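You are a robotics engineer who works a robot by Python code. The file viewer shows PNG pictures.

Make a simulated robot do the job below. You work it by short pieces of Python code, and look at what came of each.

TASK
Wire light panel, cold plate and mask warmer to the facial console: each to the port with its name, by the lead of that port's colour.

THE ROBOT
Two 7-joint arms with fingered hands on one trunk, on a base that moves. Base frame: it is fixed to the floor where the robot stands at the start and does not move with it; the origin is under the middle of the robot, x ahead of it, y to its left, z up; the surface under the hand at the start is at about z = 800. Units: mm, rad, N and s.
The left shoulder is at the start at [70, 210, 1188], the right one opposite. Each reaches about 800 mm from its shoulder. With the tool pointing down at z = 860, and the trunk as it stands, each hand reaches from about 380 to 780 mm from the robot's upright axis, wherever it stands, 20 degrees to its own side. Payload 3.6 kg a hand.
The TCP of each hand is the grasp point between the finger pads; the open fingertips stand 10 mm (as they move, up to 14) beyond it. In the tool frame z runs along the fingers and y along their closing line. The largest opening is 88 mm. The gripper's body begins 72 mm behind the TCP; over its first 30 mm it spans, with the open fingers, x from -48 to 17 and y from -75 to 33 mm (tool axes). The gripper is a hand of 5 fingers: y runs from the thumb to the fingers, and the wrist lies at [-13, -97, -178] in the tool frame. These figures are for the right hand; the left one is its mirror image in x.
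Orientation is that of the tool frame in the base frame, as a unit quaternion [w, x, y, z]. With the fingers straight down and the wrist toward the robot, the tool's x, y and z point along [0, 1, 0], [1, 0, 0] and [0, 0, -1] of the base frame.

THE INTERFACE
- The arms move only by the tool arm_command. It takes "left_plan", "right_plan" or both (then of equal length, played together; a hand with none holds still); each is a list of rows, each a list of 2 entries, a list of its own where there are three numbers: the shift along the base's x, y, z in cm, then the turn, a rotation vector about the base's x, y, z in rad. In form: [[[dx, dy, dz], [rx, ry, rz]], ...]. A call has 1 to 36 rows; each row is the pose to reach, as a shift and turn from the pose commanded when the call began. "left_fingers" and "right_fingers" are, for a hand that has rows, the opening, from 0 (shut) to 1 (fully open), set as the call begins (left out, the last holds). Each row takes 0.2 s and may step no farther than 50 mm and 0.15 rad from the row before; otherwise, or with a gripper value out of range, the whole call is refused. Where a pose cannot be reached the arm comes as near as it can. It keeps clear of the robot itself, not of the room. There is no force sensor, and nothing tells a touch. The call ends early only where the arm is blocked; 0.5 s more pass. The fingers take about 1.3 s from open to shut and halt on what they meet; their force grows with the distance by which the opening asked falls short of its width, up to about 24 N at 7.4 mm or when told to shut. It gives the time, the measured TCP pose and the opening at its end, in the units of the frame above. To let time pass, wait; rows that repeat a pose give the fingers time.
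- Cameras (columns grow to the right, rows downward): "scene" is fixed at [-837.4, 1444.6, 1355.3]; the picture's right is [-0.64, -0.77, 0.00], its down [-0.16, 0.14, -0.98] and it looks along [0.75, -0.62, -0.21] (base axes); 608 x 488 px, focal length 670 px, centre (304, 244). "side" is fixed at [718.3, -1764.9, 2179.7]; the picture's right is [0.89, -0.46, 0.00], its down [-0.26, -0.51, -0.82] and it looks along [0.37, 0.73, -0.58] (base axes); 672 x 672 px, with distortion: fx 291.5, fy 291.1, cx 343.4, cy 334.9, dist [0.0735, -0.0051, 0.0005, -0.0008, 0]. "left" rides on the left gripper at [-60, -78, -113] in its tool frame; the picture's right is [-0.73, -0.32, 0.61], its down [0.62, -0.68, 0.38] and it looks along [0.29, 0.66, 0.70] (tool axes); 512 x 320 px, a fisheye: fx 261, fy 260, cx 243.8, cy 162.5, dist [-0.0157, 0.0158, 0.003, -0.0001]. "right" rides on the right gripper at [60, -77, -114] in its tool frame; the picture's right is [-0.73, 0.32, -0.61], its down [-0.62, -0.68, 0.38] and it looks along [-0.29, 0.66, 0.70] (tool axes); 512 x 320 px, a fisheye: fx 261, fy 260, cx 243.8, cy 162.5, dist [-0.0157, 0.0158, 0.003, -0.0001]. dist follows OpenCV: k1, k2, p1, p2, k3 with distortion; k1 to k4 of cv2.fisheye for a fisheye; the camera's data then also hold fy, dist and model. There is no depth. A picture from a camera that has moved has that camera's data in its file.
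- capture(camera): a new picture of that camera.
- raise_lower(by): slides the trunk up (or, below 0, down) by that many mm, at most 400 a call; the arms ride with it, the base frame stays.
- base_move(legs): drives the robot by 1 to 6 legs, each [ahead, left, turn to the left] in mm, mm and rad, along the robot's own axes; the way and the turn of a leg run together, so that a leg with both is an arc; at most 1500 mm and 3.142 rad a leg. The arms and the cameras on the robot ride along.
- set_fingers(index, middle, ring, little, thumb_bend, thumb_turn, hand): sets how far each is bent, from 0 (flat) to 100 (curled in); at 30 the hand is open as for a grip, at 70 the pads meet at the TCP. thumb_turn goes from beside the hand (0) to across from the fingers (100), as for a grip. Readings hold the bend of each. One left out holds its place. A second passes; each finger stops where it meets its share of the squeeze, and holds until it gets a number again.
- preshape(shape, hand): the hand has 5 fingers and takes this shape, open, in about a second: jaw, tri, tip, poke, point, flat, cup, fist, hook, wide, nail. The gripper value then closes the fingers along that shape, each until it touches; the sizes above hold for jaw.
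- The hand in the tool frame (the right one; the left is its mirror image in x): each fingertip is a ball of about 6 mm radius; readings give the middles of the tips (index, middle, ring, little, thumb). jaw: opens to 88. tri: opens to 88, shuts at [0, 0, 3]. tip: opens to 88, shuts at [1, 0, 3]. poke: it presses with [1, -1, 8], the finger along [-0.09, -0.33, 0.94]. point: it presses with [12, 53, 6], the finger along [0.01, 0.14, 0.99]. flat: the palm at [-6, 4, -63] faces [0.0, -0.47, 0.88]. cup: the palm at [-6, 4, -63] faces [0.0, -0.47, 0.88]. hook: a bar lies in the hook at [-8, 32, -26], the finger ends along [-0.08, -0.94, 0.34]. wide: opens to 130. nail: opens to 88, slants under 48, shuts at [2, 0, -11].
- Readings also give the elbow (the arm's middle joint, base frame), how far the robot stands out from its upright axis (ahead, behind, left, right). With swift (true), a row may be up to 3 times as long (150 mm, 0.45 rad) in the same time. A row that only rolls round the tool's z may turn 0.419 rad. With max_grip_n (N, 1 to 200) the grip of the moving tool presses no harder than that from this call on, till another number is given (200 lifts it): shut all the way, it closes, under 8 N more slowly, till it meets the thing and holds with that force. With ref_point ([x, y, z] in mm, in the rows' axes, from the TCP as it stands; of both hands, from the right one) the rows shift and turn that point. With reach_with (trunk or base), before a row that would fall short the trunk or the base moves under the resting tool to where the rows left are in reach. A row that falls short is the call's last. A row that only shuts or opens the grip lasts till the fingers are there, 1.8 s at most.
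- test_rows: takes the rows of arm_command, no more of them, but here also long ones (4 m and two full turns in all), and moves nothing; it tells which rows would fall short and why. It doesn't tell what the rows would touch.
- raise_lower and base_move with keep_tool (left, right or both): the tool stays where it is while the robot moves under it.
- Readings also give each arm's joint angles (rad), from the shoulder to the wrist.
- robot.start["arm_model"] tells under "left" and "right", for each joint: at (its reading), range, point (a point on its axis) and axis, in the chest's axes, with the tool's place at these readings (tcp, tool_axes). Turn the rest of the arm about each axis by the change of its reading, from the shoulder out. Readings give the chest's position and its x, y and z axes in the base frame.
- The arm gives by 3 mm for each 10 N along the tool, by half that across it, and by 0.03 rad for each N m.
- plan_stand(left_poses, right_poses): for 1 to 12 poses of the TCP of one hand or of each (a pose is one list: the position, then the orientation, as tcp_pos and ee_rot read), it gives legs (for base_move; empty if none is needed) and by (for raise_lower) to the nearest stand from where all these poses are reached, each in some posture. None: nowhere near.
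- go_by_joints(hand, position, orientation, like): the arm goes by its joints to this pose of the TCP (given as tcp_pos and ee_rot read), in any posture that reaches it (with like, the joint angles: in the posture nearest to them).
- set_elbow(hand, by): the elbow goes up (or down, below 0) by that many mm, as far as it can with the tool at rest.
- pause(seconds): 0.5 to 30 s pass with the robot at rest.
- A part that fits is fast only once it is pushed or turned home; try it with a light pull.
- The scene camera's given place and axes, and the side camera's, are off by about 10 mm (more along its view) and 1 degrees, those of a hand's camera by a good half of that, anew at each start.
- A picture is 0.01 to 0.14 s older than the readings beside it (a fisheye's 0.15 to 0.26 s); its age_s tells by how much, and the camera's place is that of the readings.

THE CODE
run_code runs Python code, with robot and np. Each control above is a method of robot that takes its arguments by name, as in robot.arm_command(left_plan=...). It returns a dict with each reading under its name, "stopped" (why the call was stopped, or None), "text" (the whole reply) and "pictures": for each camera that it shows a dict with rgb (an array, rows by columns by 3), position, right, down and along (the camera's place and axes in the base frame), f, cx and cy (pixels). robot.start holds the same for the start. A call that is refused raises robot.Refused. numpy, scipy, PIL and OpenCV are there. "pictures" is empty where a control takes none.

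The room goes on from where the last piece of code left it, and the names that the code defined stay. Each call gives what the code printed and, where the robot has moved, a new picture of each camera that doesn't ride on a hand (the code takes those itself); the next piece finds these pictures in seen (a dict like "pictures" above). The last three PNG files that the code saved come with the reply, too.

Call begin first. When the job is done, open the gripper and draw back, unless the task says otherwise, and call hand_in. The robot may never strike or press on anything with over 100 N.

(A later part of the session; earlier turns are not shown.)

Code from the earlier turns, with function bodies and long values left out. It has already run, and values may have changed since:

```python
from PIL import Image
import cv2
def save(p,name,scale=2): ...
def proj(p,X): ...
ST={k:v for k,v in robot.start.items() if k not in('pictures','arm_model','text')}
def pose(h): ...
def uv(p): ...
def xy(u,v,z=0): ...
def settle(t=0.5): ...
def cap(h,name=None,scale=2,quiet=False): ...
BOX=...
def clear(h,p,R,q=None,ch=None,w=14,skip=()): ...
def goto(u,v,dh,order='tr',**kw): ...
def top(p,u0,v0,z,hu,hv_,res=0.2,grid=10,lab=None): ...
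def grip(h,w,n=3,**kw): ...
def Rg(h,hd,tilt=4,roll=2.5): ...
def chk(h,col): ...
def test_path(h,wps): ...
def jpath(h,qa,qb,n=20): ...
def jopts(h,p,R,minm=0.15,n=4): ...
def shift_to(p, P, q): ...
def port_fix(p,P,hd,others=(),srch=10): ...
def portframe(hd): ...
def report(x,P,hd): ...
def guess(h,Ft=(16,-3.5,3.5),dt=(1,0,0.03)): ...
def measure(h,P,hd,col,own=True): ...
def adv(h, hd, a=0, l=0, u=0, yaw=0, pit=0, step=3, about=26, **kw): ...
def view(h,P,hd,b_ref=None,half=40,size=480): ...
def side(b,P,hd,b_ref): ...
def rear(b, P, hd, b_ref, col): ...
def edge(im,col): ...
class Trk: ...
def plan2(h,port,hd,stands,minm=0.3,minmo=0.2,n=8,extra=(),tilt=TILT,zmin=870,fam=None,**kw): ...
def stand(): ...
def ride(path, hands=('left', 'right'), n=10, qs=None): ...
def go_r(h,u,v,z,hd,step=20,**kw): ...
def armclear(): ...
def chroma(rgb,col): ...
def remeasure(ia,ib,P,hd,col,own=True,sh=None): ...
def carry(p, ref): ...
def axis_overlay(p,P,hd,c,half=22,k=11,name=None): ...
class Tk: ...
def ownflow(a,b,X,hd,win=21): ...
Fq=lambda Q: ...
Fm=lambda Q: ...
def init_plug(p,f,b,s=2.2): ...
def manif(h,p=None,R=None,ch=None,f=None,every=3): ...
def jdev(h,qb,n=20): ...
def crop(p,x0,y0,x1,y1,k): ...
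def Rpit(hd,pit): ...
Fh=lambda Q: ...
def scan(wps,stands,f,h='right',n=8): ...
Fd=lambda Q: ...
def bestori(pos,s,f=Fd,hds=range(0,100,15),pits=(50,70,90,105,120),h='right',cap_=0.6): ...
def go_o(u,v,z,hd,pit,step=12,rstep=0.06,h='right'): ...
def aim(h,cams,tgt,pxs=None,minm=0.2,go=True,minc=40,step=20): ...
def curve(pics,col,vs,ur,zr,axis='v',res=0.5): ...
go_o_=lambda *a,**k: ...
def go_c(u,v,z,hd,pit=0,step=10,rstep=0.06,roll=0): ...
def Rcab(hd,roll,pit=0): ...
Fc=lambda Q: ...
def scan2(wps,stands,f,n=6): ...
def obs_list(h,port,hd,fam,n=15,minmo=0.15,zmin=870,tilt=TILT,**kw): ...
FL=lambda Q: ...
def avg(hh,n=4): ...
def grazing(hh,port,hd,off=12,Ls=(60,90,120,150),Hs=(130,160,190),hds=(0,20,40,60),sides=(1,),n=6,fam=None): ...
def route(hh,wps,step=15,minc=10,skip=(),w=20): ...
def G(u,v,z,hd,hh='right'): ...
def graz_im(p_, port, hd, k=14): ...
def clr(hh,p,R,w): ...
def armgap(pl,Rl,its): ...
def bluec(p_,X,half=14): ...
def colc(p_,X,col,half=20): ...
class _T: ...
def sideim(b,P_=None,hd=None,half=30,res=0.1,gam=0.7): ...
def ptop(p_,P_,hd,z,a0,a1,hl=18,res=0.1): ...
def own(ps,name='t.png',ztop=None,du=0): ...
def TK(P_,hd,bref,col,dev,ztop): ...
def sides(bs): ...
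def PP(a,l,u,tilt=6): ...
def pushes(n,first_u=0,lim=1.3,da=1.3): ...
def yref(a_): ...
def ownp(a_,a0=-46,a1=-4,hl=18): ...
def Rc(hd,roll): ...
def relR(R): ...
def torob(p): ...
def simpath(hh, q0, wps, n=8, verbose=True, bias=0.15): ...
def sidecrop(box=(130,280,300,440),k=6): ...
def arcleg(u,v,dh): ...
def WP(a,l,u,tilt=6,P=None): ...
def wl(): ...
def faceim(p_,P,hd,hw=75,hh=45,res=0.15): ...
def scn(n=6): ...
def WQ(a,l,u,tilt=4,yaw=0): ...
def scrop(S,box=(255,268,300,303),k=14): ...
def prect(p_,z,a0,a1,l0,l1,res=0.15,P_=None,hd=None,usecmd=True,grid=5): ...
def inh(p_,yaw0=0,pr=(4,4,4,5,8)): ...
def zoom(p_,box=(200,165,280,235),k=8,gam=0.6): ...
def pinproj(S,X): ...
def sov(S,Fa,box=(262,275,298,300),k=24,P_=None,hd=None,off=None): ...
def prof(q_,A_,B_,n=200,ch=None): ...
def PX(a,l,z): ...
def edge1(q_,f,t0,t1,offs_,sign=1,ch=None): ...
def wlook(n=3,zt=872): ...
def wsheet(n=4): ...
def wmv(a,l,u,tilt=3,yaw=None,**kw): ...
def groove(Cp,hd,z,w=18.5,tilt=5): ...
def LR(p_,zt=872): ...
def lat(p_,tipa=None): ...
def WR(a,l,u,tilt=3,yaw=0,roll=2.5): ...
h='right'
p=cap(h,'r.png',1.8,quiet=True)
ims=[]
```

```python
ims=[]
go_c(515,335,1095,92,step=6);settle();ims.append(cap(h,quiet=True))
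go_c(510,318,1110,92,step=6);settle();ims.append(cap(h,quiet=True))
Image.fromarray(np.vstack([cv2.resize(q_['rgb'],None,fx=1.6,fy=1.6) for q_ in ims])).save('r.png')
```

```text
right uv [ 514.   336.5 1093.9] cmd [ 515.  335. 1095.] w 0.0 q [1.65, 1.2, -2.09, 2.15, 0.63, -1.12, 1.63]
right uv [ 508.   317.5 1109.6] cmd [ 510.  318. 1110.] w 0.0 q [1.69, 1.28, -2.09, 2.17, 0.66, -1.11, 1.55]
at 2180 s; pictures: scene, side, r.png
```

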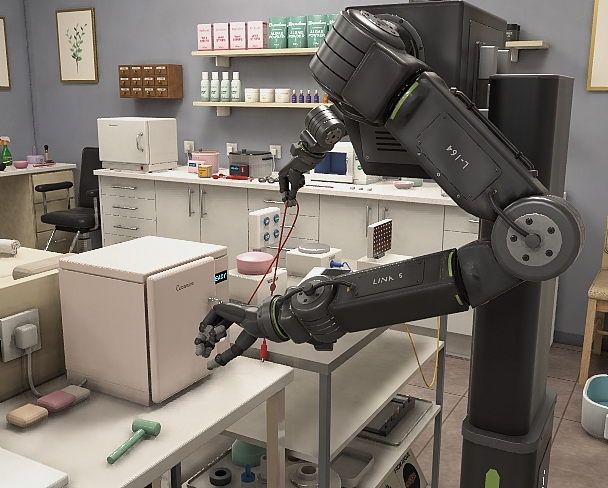

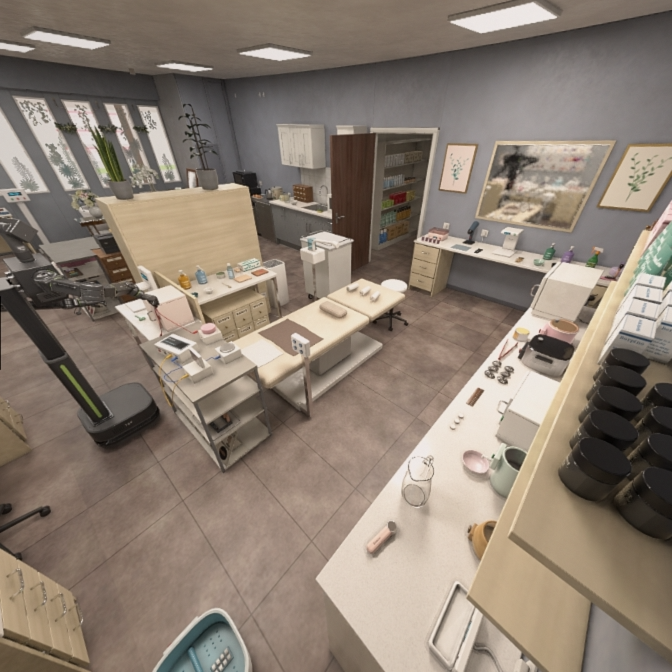

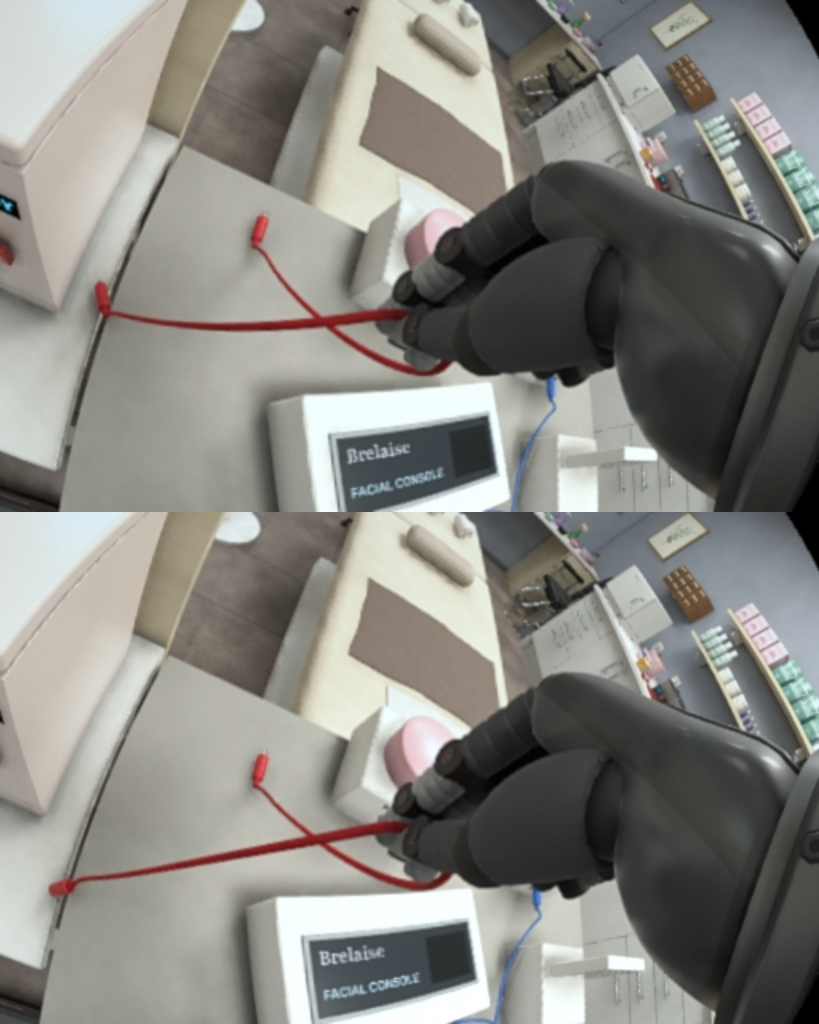

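```python
ims=[]
go_c(540,340,1150,97,step=6);settle();ims.append(cap(h,quiet=True))
go_c(600,335,1178,100,step=6);settle();ims.append(cap(h,quiet=True))
Image.fromarray(np.vstack([cv2.resize(q_['rgb'],None,fx=1.6,fy=1.6) for q_ in ims])).save('r.png')
```

```text
right uv [ 540.7  340.5 1148.7] cmd [ 540.  340. 1150.] w 0.0 q [1.75, 1.2, -2.02, 2.11, 0.82, -1.11, 1.41]
right uv [ 600.1  335.5 1177.1] cmd [ 600.  335. 1178.] w 0.0 q [1.79, 1.09, -1.98, 1.88, 0.98, -1.03, 1.22]
at 2187 s; pictures: scene, side, r.png
```

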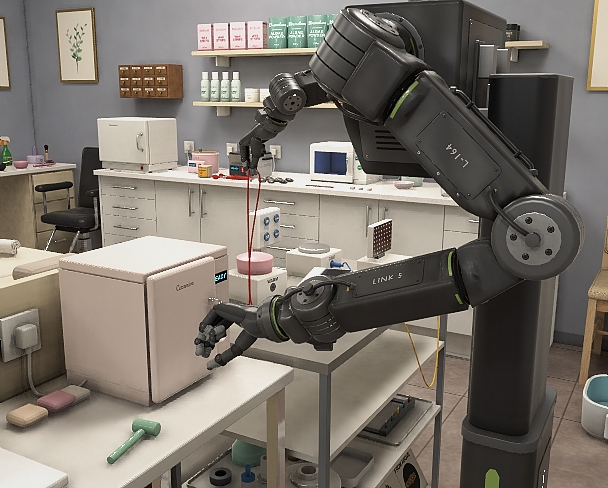

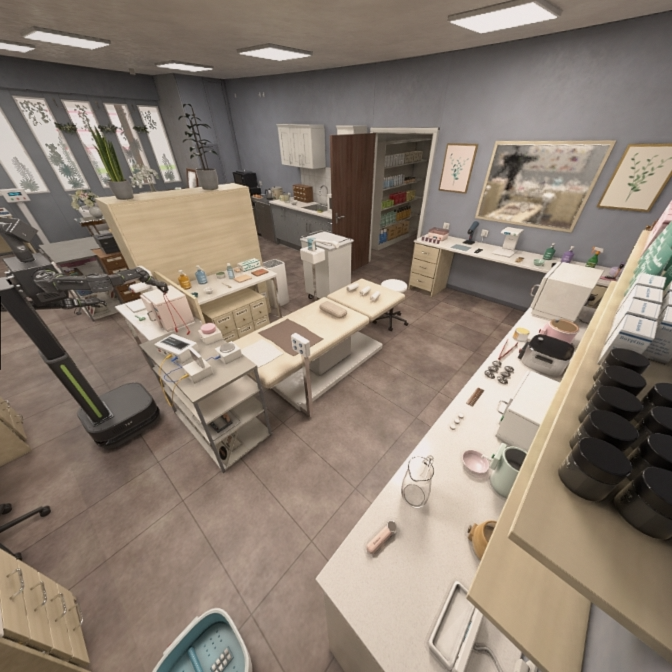

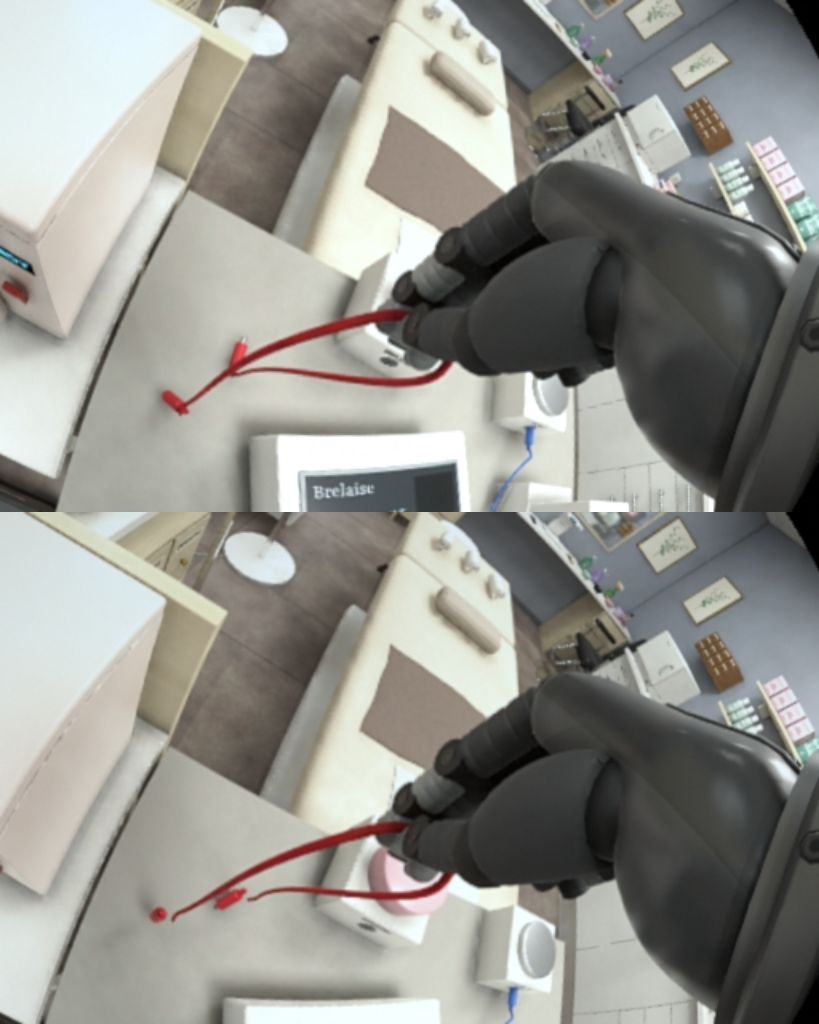

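```python
ims=[]
go_c(615,325,1235,102,step=8,roll=8)
go_c(660,315,1245,103,step=8,roll=15)
go_c(800,312,1235,105,step=8,roll=22)
go_c(830,312,1215,105,step=5,roll=19);settle(2);ims.append(cap(h,quiet=True))
go_c(828,312,1143,105,step=6,roll=16);settle(1)
go_c(785,312,1143,105,step=6,roll=5)
go_c(700,312,1130,103,step=6);ims.append(cap(h,quiet=True))
go_c(630,312,1115,100,step=6)
go_c(585,312,1110,98,step=6);ims.append(cap(h,quiet=True))
go_c(550,312,1105,95,step=6)
go_c(515,312,1097,92,step=6);settle();ims.append(cap(h,quiet=True))
ims=[cv2.resize(q_['rgb'],None,fx=1.3,fy=1.3) for q_ in ims]
Image.fromarray(np.vstack([np.hstack(ims[:2]),np.hstack(ims[2:])])).save('r.png')
```

```text
right uv [ 615.7  326.6 1232.6] cmd [ 615.  325. 1235.] w 0.0 q [1.91, 1.14, -1.98, 1.92, 0.95, -1.02, 1.17]
right uv [ 660.1  316.1 1245.6] cmd [ 660.  315. 1245.] w 0.0 q [1.86, 1.09, -1.95, 1.79, 0.85, -0.9, 1.18]
right uv [ 799.7  312.8 1234.7] cmd [ 800.  312. 1235.] w 0.0 q [1.7, 0.72, -1.93, 1.1, 0.95, -0.55, 1.0]
right uv [ 828.6  314.1 1215.3] cmd [ 830.  312. 1215.] w 0.0 q [1.61, 0.55, -1.89, 0.76, 1.27, -0.5, 0.66]
right uv [ 827.7  311.6 1142.7] cmd [ 828.  312. 1143.] w 0.0 q [1.44, 0.45, -1.82, 0.54, 1.4, -0.42, 0.47]
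right uv [ 784.7  313.7 1144.6] cmd [ 785.  312. 1143.] w 0.0 q [1.53, 0.57, -1.85, 0.78, 1.42, -0.66, 0.51]
right uv [ 697.9  312.3 1129.7] cmd [ 700.  312. 1130.] w 0.0 q [1.66, 0.83, -2.0, 1.33, 1.19, -0.75, 0.92]
right uv [ 629.2  310.6 1115.5] cmd [ 630.  312. 1115.] w 0.0 q [1.66, 1.02, -2.03, 1.67, 0.93, -0.83, 1.2]
right uv [ 584.4  311.9 1108.6] cmd [ 585.  312. 1110.] w 0.0 q [1.64, 1.13, -2.02, 1.86, 0.81, -0.92, 1.33]
right uv [ 549.4  312.4 1105.8] cmd [ 550.  312. 1105.] w 0.0 q [1.65, 1.2, -2.06, 2.0, 0.71, -0.99, 1.46]
right uv [ 513.7  313.6 1097.5] cmd [ 515.  312. 1097.] w 0.0 q [1.61, 1.27, -2.06, 2.13, 0.63, -1.07, 1.56]
at 2223 s; pictures: scene, side, r.png
```

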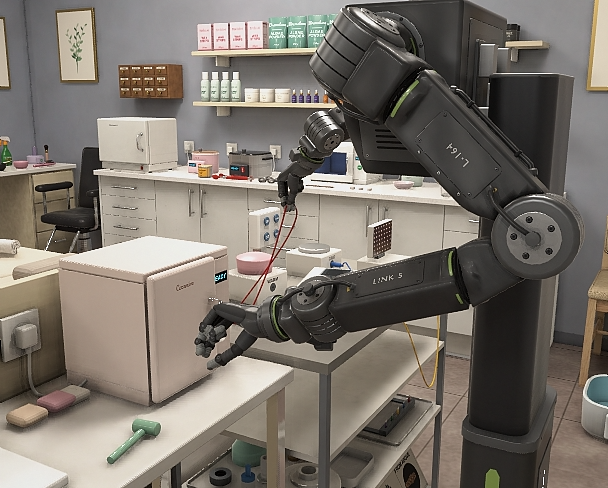

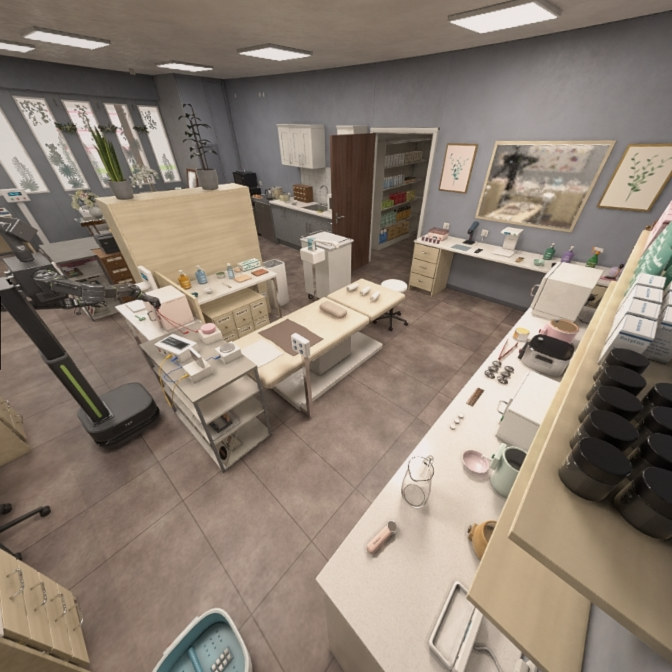

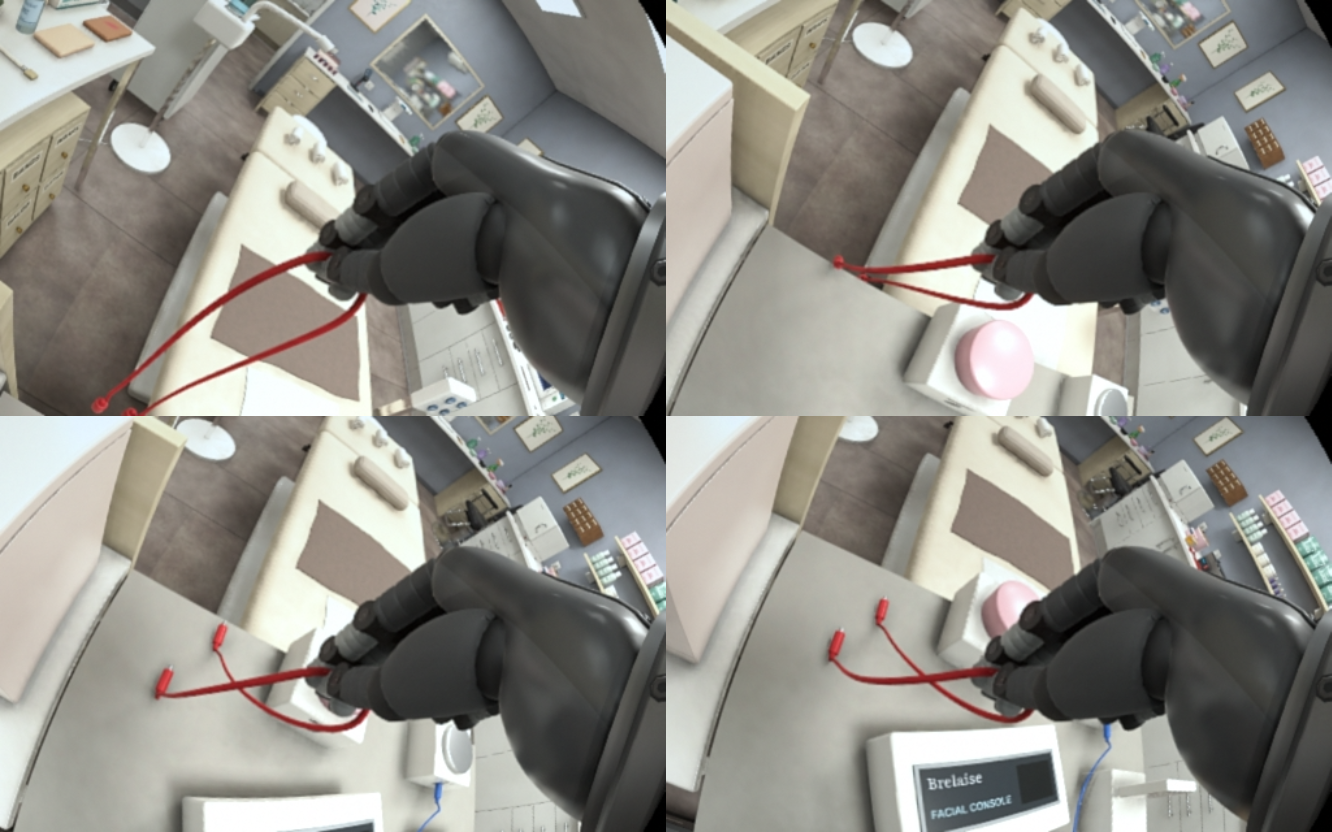

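```python
s0=stand();print(s0)
q0=np.array(ST['right_joint angles'])
for S1 in ([-130,700,0,s0[3]],[-150,760,0,s0[3]],[-170,700,0,s0[3]]):
    print(S1)
    wps=[(515,312,1097,92,0,0,*s0),(515,312,1097,92,0,0,*S1),(440,312,1065,85,0,0,*S1),(370,312,1025,78,0,0,*S1),(310,312,970,72,0,0,*S1),(260,312,905,68,0,0,*S1),(205,312,825,68,0,0,*S1)]
    simpath(h,q0,wps,n=4)
```

```text
[  43.9  639.8    0.3 1400.2]
[-130, 700, 0, np.float64(1400.2)]
[515, 312, 1097, 92, 0, 0, -130, 700, 0, np.float64(1400.2)] m 0.42 jump 0.41 [1.6, 0.9, -2.1, 1.2, 1.1, -0.7, 1.1] (179.0, 'cabinet', 12)
[440, 312, 1065, 85, 0, 0, -130, 700, 0, np.float64(1400.2)] m 0.38 jump 0.22 [1.6, 1.0, -2.1, 1.6, 0.8, -0.8, 1.5] (175.0, 'console', 8)
[370, 312, 1025, 78, 0, 0, -130, 700, 0, np.float64(1400.2)] m 0.34 jump 0.23 [1.5, 1.1, -2.1, 1.8, 0.6, -1.0, 1.8] (141.0, 'console', 8)
[310, 312, 970, 72, 0, 0, -130, 700, 0, np.float64(1400.2)] m 0.32 jump 0.11 [1.4, 1.1, -2.3, 1.9, 0.4, -1.0, 2.1] (117.0, 'console', 8)
[260, 312, 905, 68, 0, 0, -130, 700, 0, np.float64(1400.2)] m 0.31 jump 0.10 [1.2, 1.1, -2.2, 1.8, 0.2, -1.0, 2.4] (114.0, 'console', 0)
[205, 312, 825, 68, 0, 0, -130, 700, 0, np.float64(1400.2)] m 0.36 jump 0.14 [0.8, 1.0, -2.1, 1.6, -0.0, -1.0, 2.5] (122.0, 'console', 4)
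[-150, 760, 0, np.float64(1400.2)]
[515, 312, 1097, 92, 0, 0, -150, 760, 0, np.float64(1400.2)] m 0.45 jump 0.65 [1.4, 0.8, -1.8, 0.9, 1.3, -0.7, 0.7] (179.0, 'cabinet', 12)
[440, 312, 1065, 85, 0, 0, -150, 760, 0, np.float64(1400.2)] m 0.58 jump 0.24 [1.5, 1.1, -2.0, 1.4, 1.0, -0.7, 1.2] (175.0, 'console', 8)
[370, 312, 1025, 78, 0, 0, -150, 760, 0, np.float64(1400.2)] m 0.39 jump 0.16 [1.5, 1.2, -2.2, 1.6, 0.7, -0.8, 1.6] (141.0, 'console', 8)
[310, 312, 970, 72, 0, 0, -150, 760, 0, np.float64(1400.2)] m 0.29 jump 0.12 [1.4, 1.2, -2.3, 1.7, 0.4, -0.8, 2.0] (117.0, 'console', 8)
[260, 312, 905, 68, 0, 0, -150, 760, 0, np.float64(1400.2)] m 0.30 jump 0.11 [1.2, 1.1, -2.2, 1.6, 0.2, -0.8, 2.3] (114.0, 'console', 0)
[205, 312, 825, 68, 0, 0, -150, 760, 0, np.float64(1400.2)] m 0.39 jump 0.15 [0.8, 1.1, -2.0, 1.5, -0.0, -0.8, 2.5] (122.0, 'console', 4)
[-170, 700, 0, np.float64(1400.2)]
[515, 312, 1097, 92, 0, 0, -170, 700, 0, np.float64(1400.2)] m 0.42 jump 0.60 [1.5, 0.7, -1.8, 0.9, 1.2, -0.7, 0.8] (179.0, 'cabinet', 12)
[440, 312, 1065, 85, 0, 0, -170, 700, 0, np.float64(1400.2)] m 0.56 jump 0.23 [1.5, 0.9, -2.0, 1.4, 0.9, -0.8, 1.3] (175.0, 'console', 8)
[370, 312, 1025, 78, 0, 0, -170, 700, 0, np.float64(1400.2)] m 0.40 jump 0.15 [1.5, 1.0, -2.2, 1.6, 0.7, -0.9, 1.7] (141.0, 'console', 8)
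[310, 312, 970, 72, 0, 0, -170, 700, 0, np.float64(1400.2)] m 0.29 jump 0.11 [1.4, 1.0, -2.3, 1.7, 0.5, -0.9, 2.1] (117.0, 'console', 8)
[260, 312, 905, 68, 0, 0, -170, 700, 0, np.float64(1400.2)] m 0.29 jump 0.09 [1.2, 1.0, -2.3, 1.7, 0.3, -1.0, 2.3] (114.0, 'console', 0)
[205, 312, 825, 68, 0, 0, -170, 700, 0, np.float64(1400.2)] m 0.32 jump 0.13 [0.9, 0.9, -2.2, 1.5, 0.1, -0.9, 2.5] (122.0, 'console', 4)
at 2223 s; pictures: none, as the robot has not moved
```

```python
goto(-135,715,0,keep_tool='right')
ims=[cap(h,quiet=True)]
go_c(440,312,1067,85,step=8);ims.append(cap(h,quiet=True))
go_c(370,312,1025,78,step=8);ims.append(cap(h,quiet=True))
Image.fromarray(np.hstack([top(q_,620,330,806,150,110,res=0.5,grid=20) for q_ in ims])).save('t.png')
save(ims[-1],'r.png',1.6)
```

```text
base None [-379.3, 612.4, 0.38]
 at uv [-128.5  708.8] dh 0.27239621497128397
right uv [ 439.3  313.1 1067.9] cmd [ 440.  312. 1067.] w 0.0 q [1.59, 1.08, -2.08, 1.6, 0.81, -0.83, 1.44]
right uv [ 368.3  310.9 1024.6] cmd [ 370.  312. 1025.] w 0.0 q [1.46, 1.19, -2.08, 1.8, 0.58, -0.94, 1.73]
at 2233 s; pictures: scene, side, t.png, r.png
```

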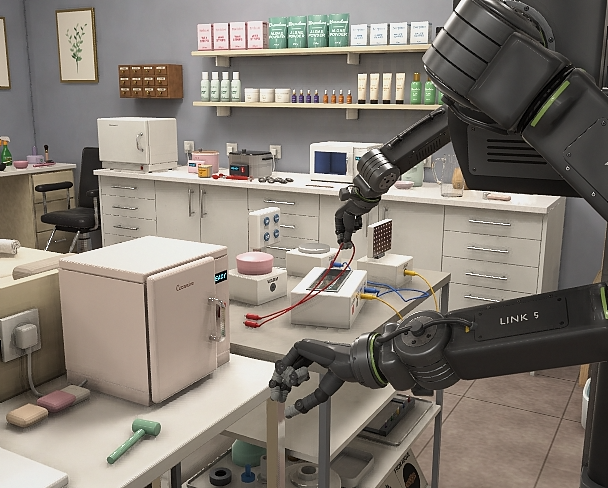

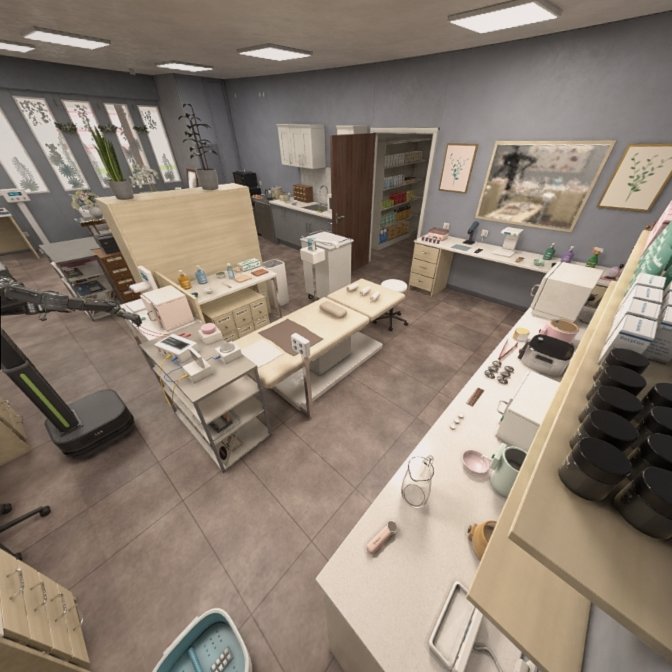

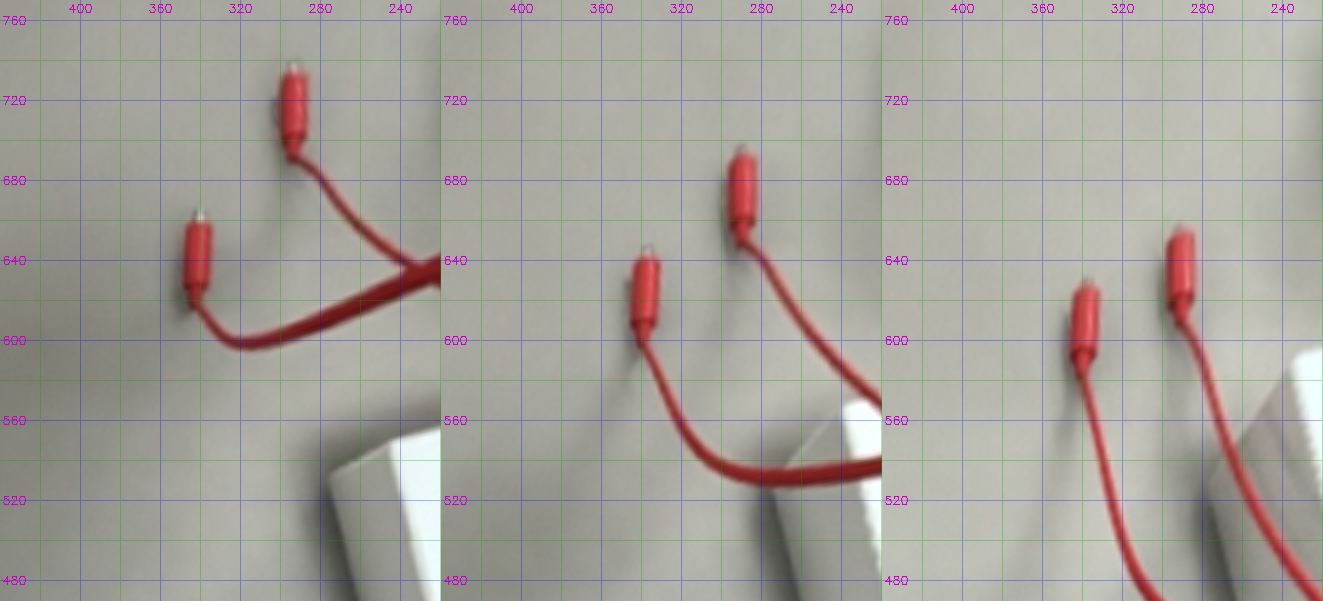

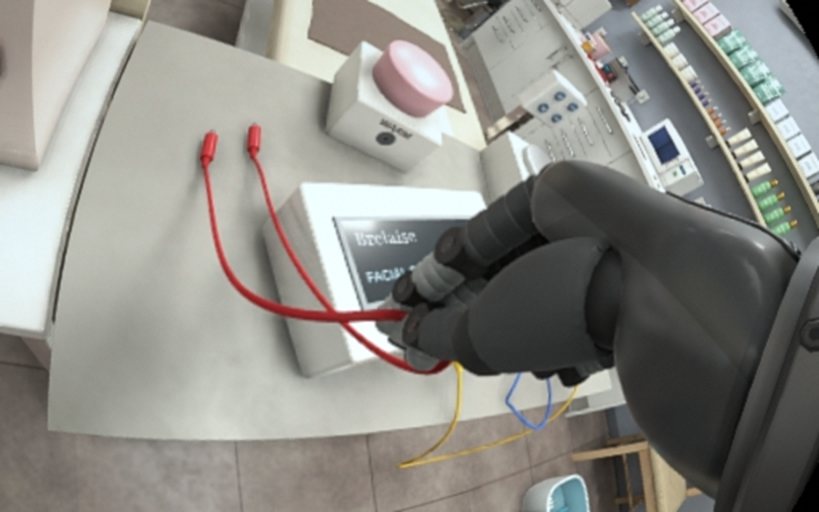

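```python
B0={k:list(v) for k,v in BOX.items()}
BOX['warm'][:2]=[730,265];BOX['pot'][:2]=[730,265]
for u_ in (570,585,600,610,620,630):
    print(u_,[clear(h,xy(u_,v_,812),Rg(h,21.5),w=25,skip=('table',))[:2] for v_ in (290,340)])
for k in B0:BOX[k]=list(B0[k])
```

```text
570 [[(-17.0, 'console', 23), (58.0, 'cabinet', 34)], [(8.0, 'cabinet', 34), (28.0, 'console', 20)]]
585 [[(-5.0, 'console', 28), (51.0, 'pot', 35)], [(8.0, 'cabinet', 34), (32.0, 'console', 23)]]
600 [[(9.0, 'console', 28), (44.0, 'pot', 35)], [(8.0, 'cabinet', 34), (37.0, 'console', 23)]]
610 [[(19.0, 'console', 28), (35.0, 'warm', 4)], [(8.0, 'cabinet', 34), (43.0, 'console', 23)]]
620 [[(25.0, 'warm', 4), (28.0, 'console', 28)], [(8.0, 'cabinet', 34), (33.0, 'warm', 4)]]
630 [[(16.0, 'warm', 4), (33.0, 'pot', 4)], [(8.0, 'cabinet', 34), (23.0, 'warm', 4)]]
at 2233 s; pictures: none, as the robot has not moved
```

```python
ims=[]
go_c(322,314,965,72,step=8);ims.append(cap(h,quiet=True))
go_c(290,316,900,68,step=8);ims.append(cap(h,quiet=True))
Image.fromarray(np.hstack([top(q_,600,330,806,100,110,res=0.5,grid=20) for q_ in ims])).save('t.png')
save(ims[-1],'r.png',1.6)
```

```text
right uv [321.4 314.5 965.4] cmd [322. 314. 965.] w 0.0 q [1.31, 1.17, -2.12, 1.82, 0.39, -0.99, 2.03]
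right uv [290.7 318.5 898.4] cmd [290. 316. 900.] w 0.0 q [1.11, 1.06, -2.12, 1.7, 0.26, -0.98, 2.27]
at 2237 s; pictures: scene, side, t.png, r.png
```

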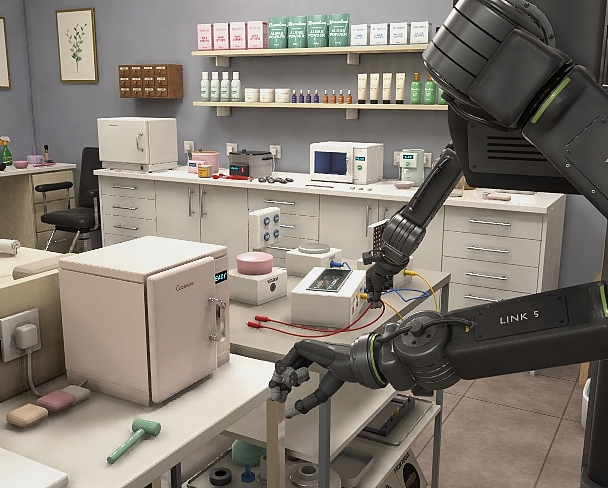

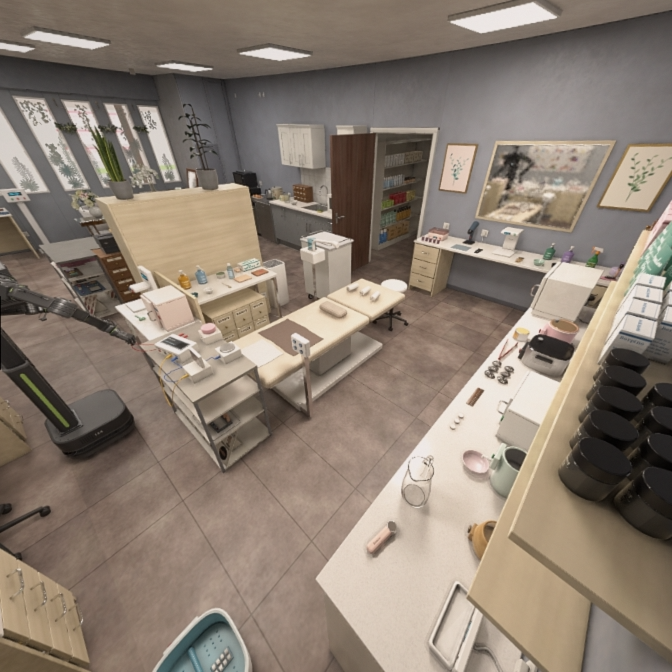

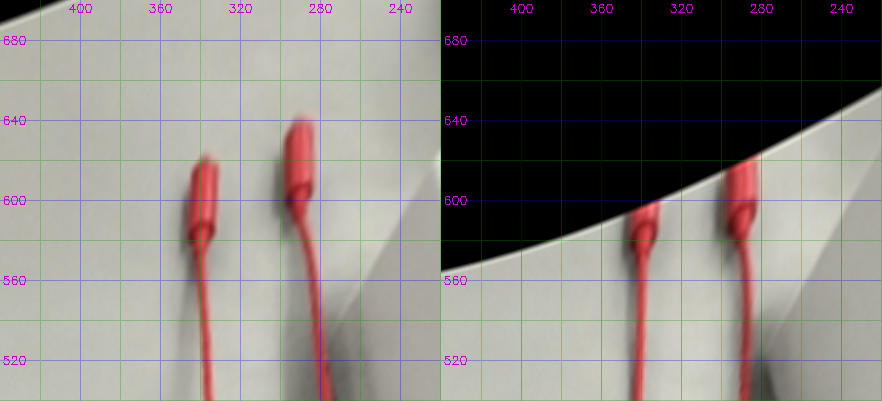

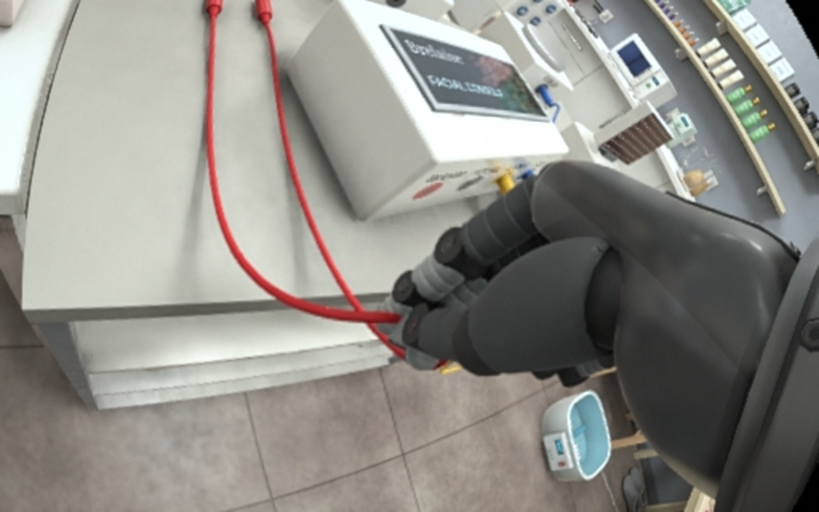

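```python
ims=[]
go_c(278,318,845,66,step=6)
go_c(276,318,808,66,step=5,roll=6);settle();ims.append(cap(h,quiet=True))
grip(h,10,n=5);settle();ims.append(cap(h,quiet=True))
grip(h,30,n=5);settle();ims.append(cap(h,quiet=True))
Image.fromarray(np.vstack([cv2.resize(q_['rgb'],None,fx=1.4,fy=1.4) for q_ in ims])).save('r.png')
```

```text
right uv [277.  317.9 846.3] cmd [278. 318. 845.] w 0.0 q [0.96, 0.95, -2.09, 1.53, 0.19, -0.95, 2.4]
right uv [277.  320.3 806.4] cmd [276. 318. 808.] w 0.0 q [0.82, 0.83, -2.05, 1.35, 0.05, -0.99, 2.52]
grip 10.1 [65.0, 66.0, 95.0, 97.0, 65.0, 100.0] [7.4, 10.8, 4.4] [-7.5, 11.4, 3.9] [0.3, -11.4, 1.7]
grip 28.9 [56.0, 57.0, 95.0, 97.0, 57.0, 100.0] [6.7, 21.1, 4.7] [-7.1, 21.2, 2.6] [0.3, -20.7, 1.7]
at 2247 s; pictures: scene, side, r.png
```

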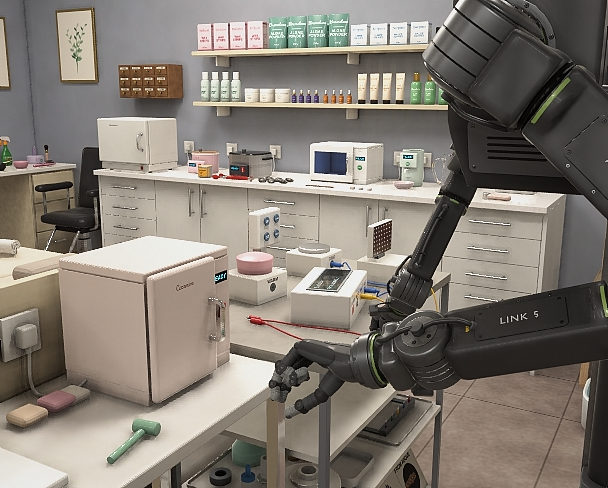

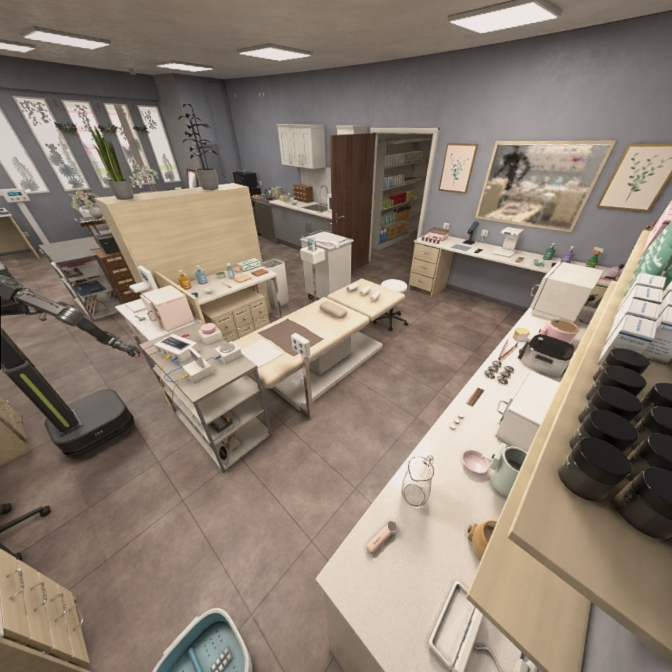

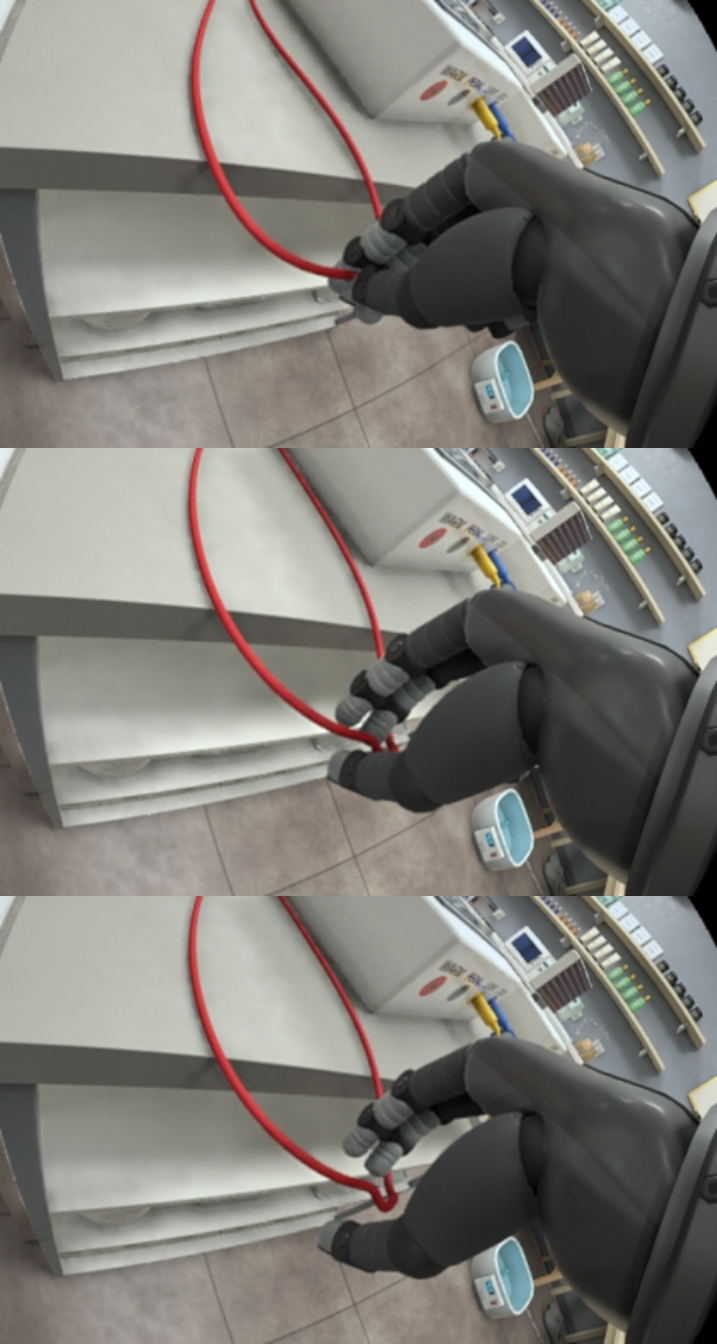

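```python
go_c(272,318,880,66,step=8,roll=4)
go_c(400,320,1000,75,step=20)
go_c(480,320,1000,75,step=20);settle()
p=cap(h,'r.png',1.8,quiet=True)
Image.fromarray(top(p,600,300,806,120,130,res=0.35,grid=20)).save('t.png')
```

```text
right uv [270.5 317.7 880.3] cmd [272. 318. 880.] w 28.9 q [0.94, 1.04, -2.01, 1.69, 0.12, -1.08, 2.36]
right uv [ 400.9  319.3 1002.4] cmd [ 400.  320. 1000.] w 28.9 q [1.31, 1.06, -1.95, 1.62, 0.59, -0.94, 1.76]
right uv [ 480.5  320.3 1001.6] cmd [ 480.  320. 1000.] w 28.9 q [1.32, 0.84, -1.93, 1.24, 0.79, -0.83, 1.57]
at 2254 s; pictures: scene, side, r.png, t.png
```

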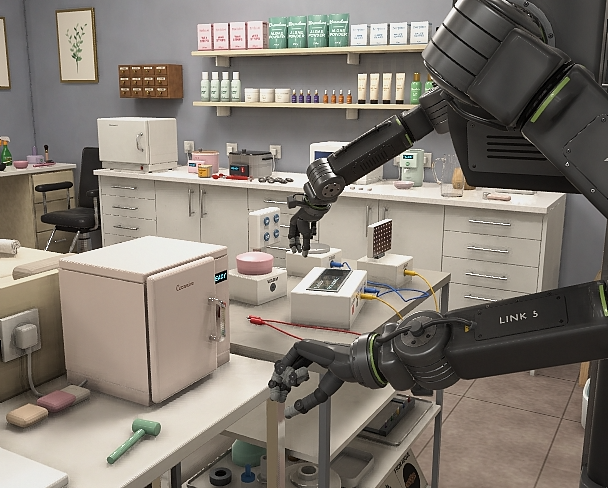

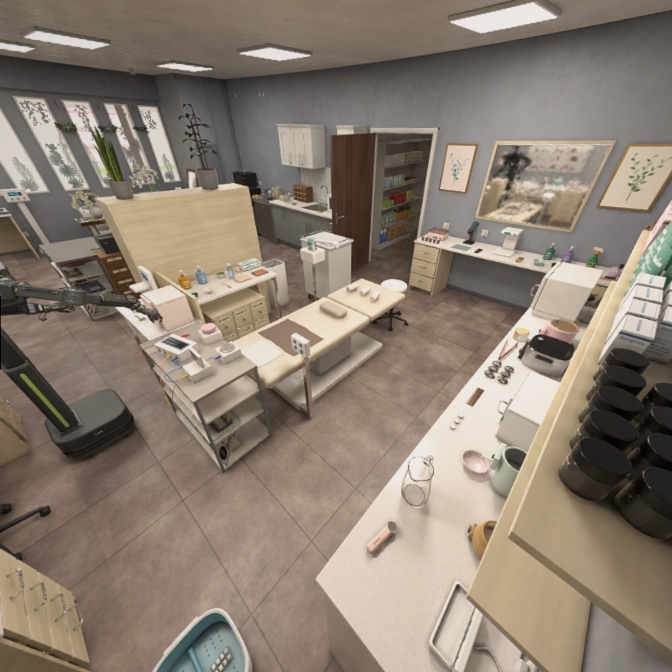

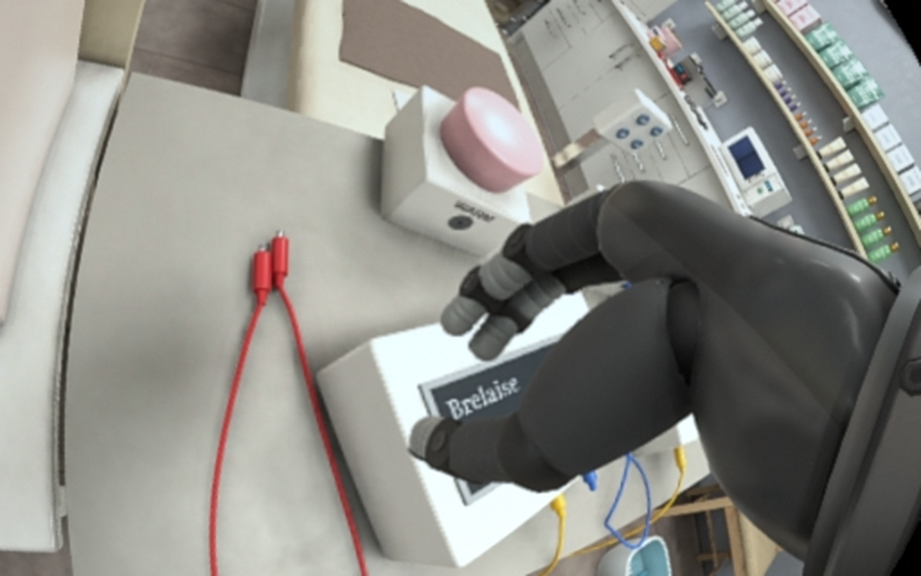

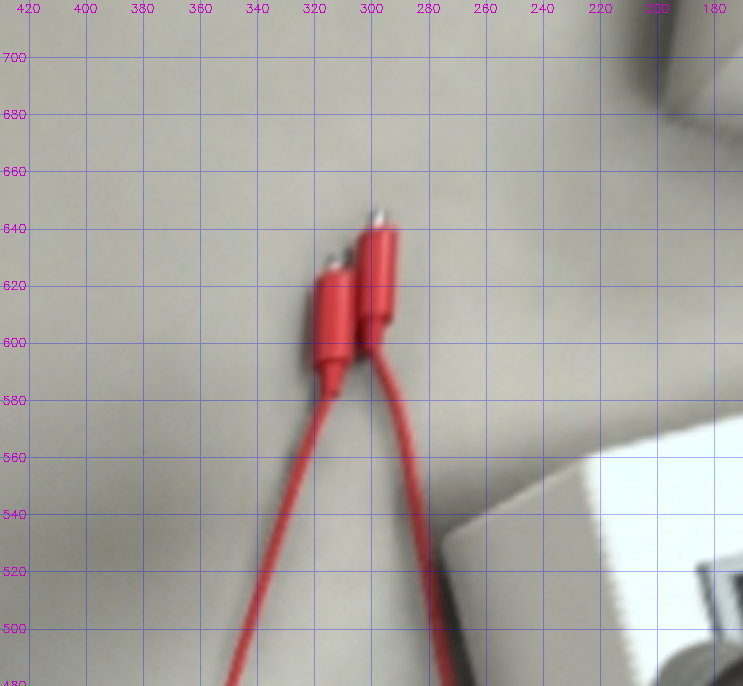

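```python
s=cap('scene',quiet=True)
for v_ in (135,240,255,270,285):print(v_,proj(s,xy(667,v_,840)),proj(s,xy(637,v_+5,840)))
```

```text
135 [279.6 290.6] [288.1 292.5]
240 [258.8 300.4] [267.6 302.6]
255 [255.7 301.9] [264.5 304.1]
270 [252.5 303.4] [261.3 305.7]
285 [249.3 305. ] [258.1 307.2]
at 2254 s; pictures: none, as the robot has not moved
```

```python
s0=stand();q0=np.array(ST['right_joint angles'])
for S1 in ([60,660,3,1400],[60,700,3,1330]):
    print(S1)
    wps=[(480,320,1000,75,0,0,*s0),(600,280,1010,70,0,0,*S1),(734,129,990,65,0,0,*S1),(734,129,900,65,0,0,*S1),(732,285,900,70,0,0,*S1),(732,285,990,70,0,0,*S1),(622,298,860,19,2.5,4,*S1),(622,298,812,19,2.5,4,*S1),(645,290,843,17,2.5,4,*S1)]
    simpath(h,q0,wps,n=4)
print(uv(pose('left')[0]),ST['left_joint angles'])
```

```text
[60, 660, 3, 1400]
[600, 280, 1010, 70, 0, 0, 60, 660, 3, 1400] m 0.39 jump 0.18 [1.5, 1.0, -2.2, 1.6, 0.7, -1.0, 1.9] (100.0, 'cabinet', 35)
[734, 129, 990, 65, 0, 0, 60, 660, 3, 1400] m -1.00 jump 0.67 [1.3, 0.8, -2.1, 0.7, 1.2, -0.6, 1.3] (65.0, 'pot', 0)
[734, 129, 900, 65, 0, 0, 60, 660, 3, 1400] m -1.00 jump 0.00 [1.3, 0.8, -2.1, 0.7, 1.2, -0.6, 1.3] (999,)
[732, 285, 900, 70, 0, 0, 60, 660, 3, 1400] m -1.00 jump 0.00 [1.3, 0.8, -2.1, 0.7, 1.2, -0.6, 1.3] (999,)
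[732, 285, 990, 70, 0, 0, 60, 660, 3, 1400] m -1.00 jump 0.00 [1.3, 0.8, -2.1, 0.7, 1.2, -0.6, 1.3] (999,)
[622, 298, 860, 19, 2.5, 4, 60, 660, 3, 1400] m 0.33 jump 0.68 [1.0, 0.3, -2.0, 0.5, 1.1, -1.1, 2.3] (35.0, 'console', 23)
[622, 298, 812, 19, 2.5, 4, 60, 660, 3, 1400] m -1.00 jump 0.00 [1.0, 0.3, -2.0, 0.5, 1.1, -1.1, 2.3] (999,)
[645, 290, 843, 17, 2.5, 4, 60, 660, 3, 1400] m -1.00 jump 0.00 [1.0, 0.3, -2.0, 0.5, 1.1, -1.1, 2.3] (999,)
[60, 700, 3, 1330]
[600, 280, 1010, 70, 0, 0, 60, 700, 3, 1330] m 0.37 jump 0.22 [1.6, 1.2, -2.0, 1.7, 0.8, -1.0, 1.6] (100.0, 'cabinet', 35)
[734, 129, 990, 65, 0, 0, 60, 700, 3, 1330] m -1.00 jump 0.60 [1.4, 0.9, -2.0, 0.8, 1.3, -0.7, 1.1] (65.0, 'pot', 0)
[734, 129, 900, 65, 0, 0, 60, 700, 3, 1330] m -1.00 jump 0.00 [1.4, 0.9, -2.0, 0.8, 1.3, -0.7, 1.1] (999,)
[732, 285, 900, 70, 0, 0, 60, 700, 3, 1330] m -1.00 jump 0.00 [1.4, 0.9, -2.0, 0.8, 1.3, -0.7, 1.1] (999,)
[732, 285, 990, 70, 0, 0, 60, 700, 3, 1330] m 0.47 jump 0.42 [1.5, 0.7, -2.1, 0.9, 1.2, -0.8, 1.4] (68.0, 'pot', 23)
[622, 298, 860, 19, 2.5, 4, 60, 700, 3, 1330] m 0.26 jump 0.40 [1.3, 0.6, -2.2, 1.0, 1.1, -1.2, 2.4] (35.0, 'console', 23)
[622, 298, 812, 19, 2.5, 4, 60, 700, 3, 1330] m 0.28 jump 0.13 [1.1, 0.5, -2.1, 0.7, 1.1, -1.1, 2.3] (32.0, 'console', 28)
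[645, 290, 843, 17, 2.5, 4, 60, 700, 3, 1330] m 0.30 jump 0.04 [1.1, 0.5, -2.1, 0.6, 1.2, -1.1, 2.2] (38.0, 'console', 28)
[144.3 969.  977.2] [-0.956, 0.017, 0.093, 2.18, -0.883, -0.002, 0.377]
at 2254 s; pictures: none, as the robot has not moved
```

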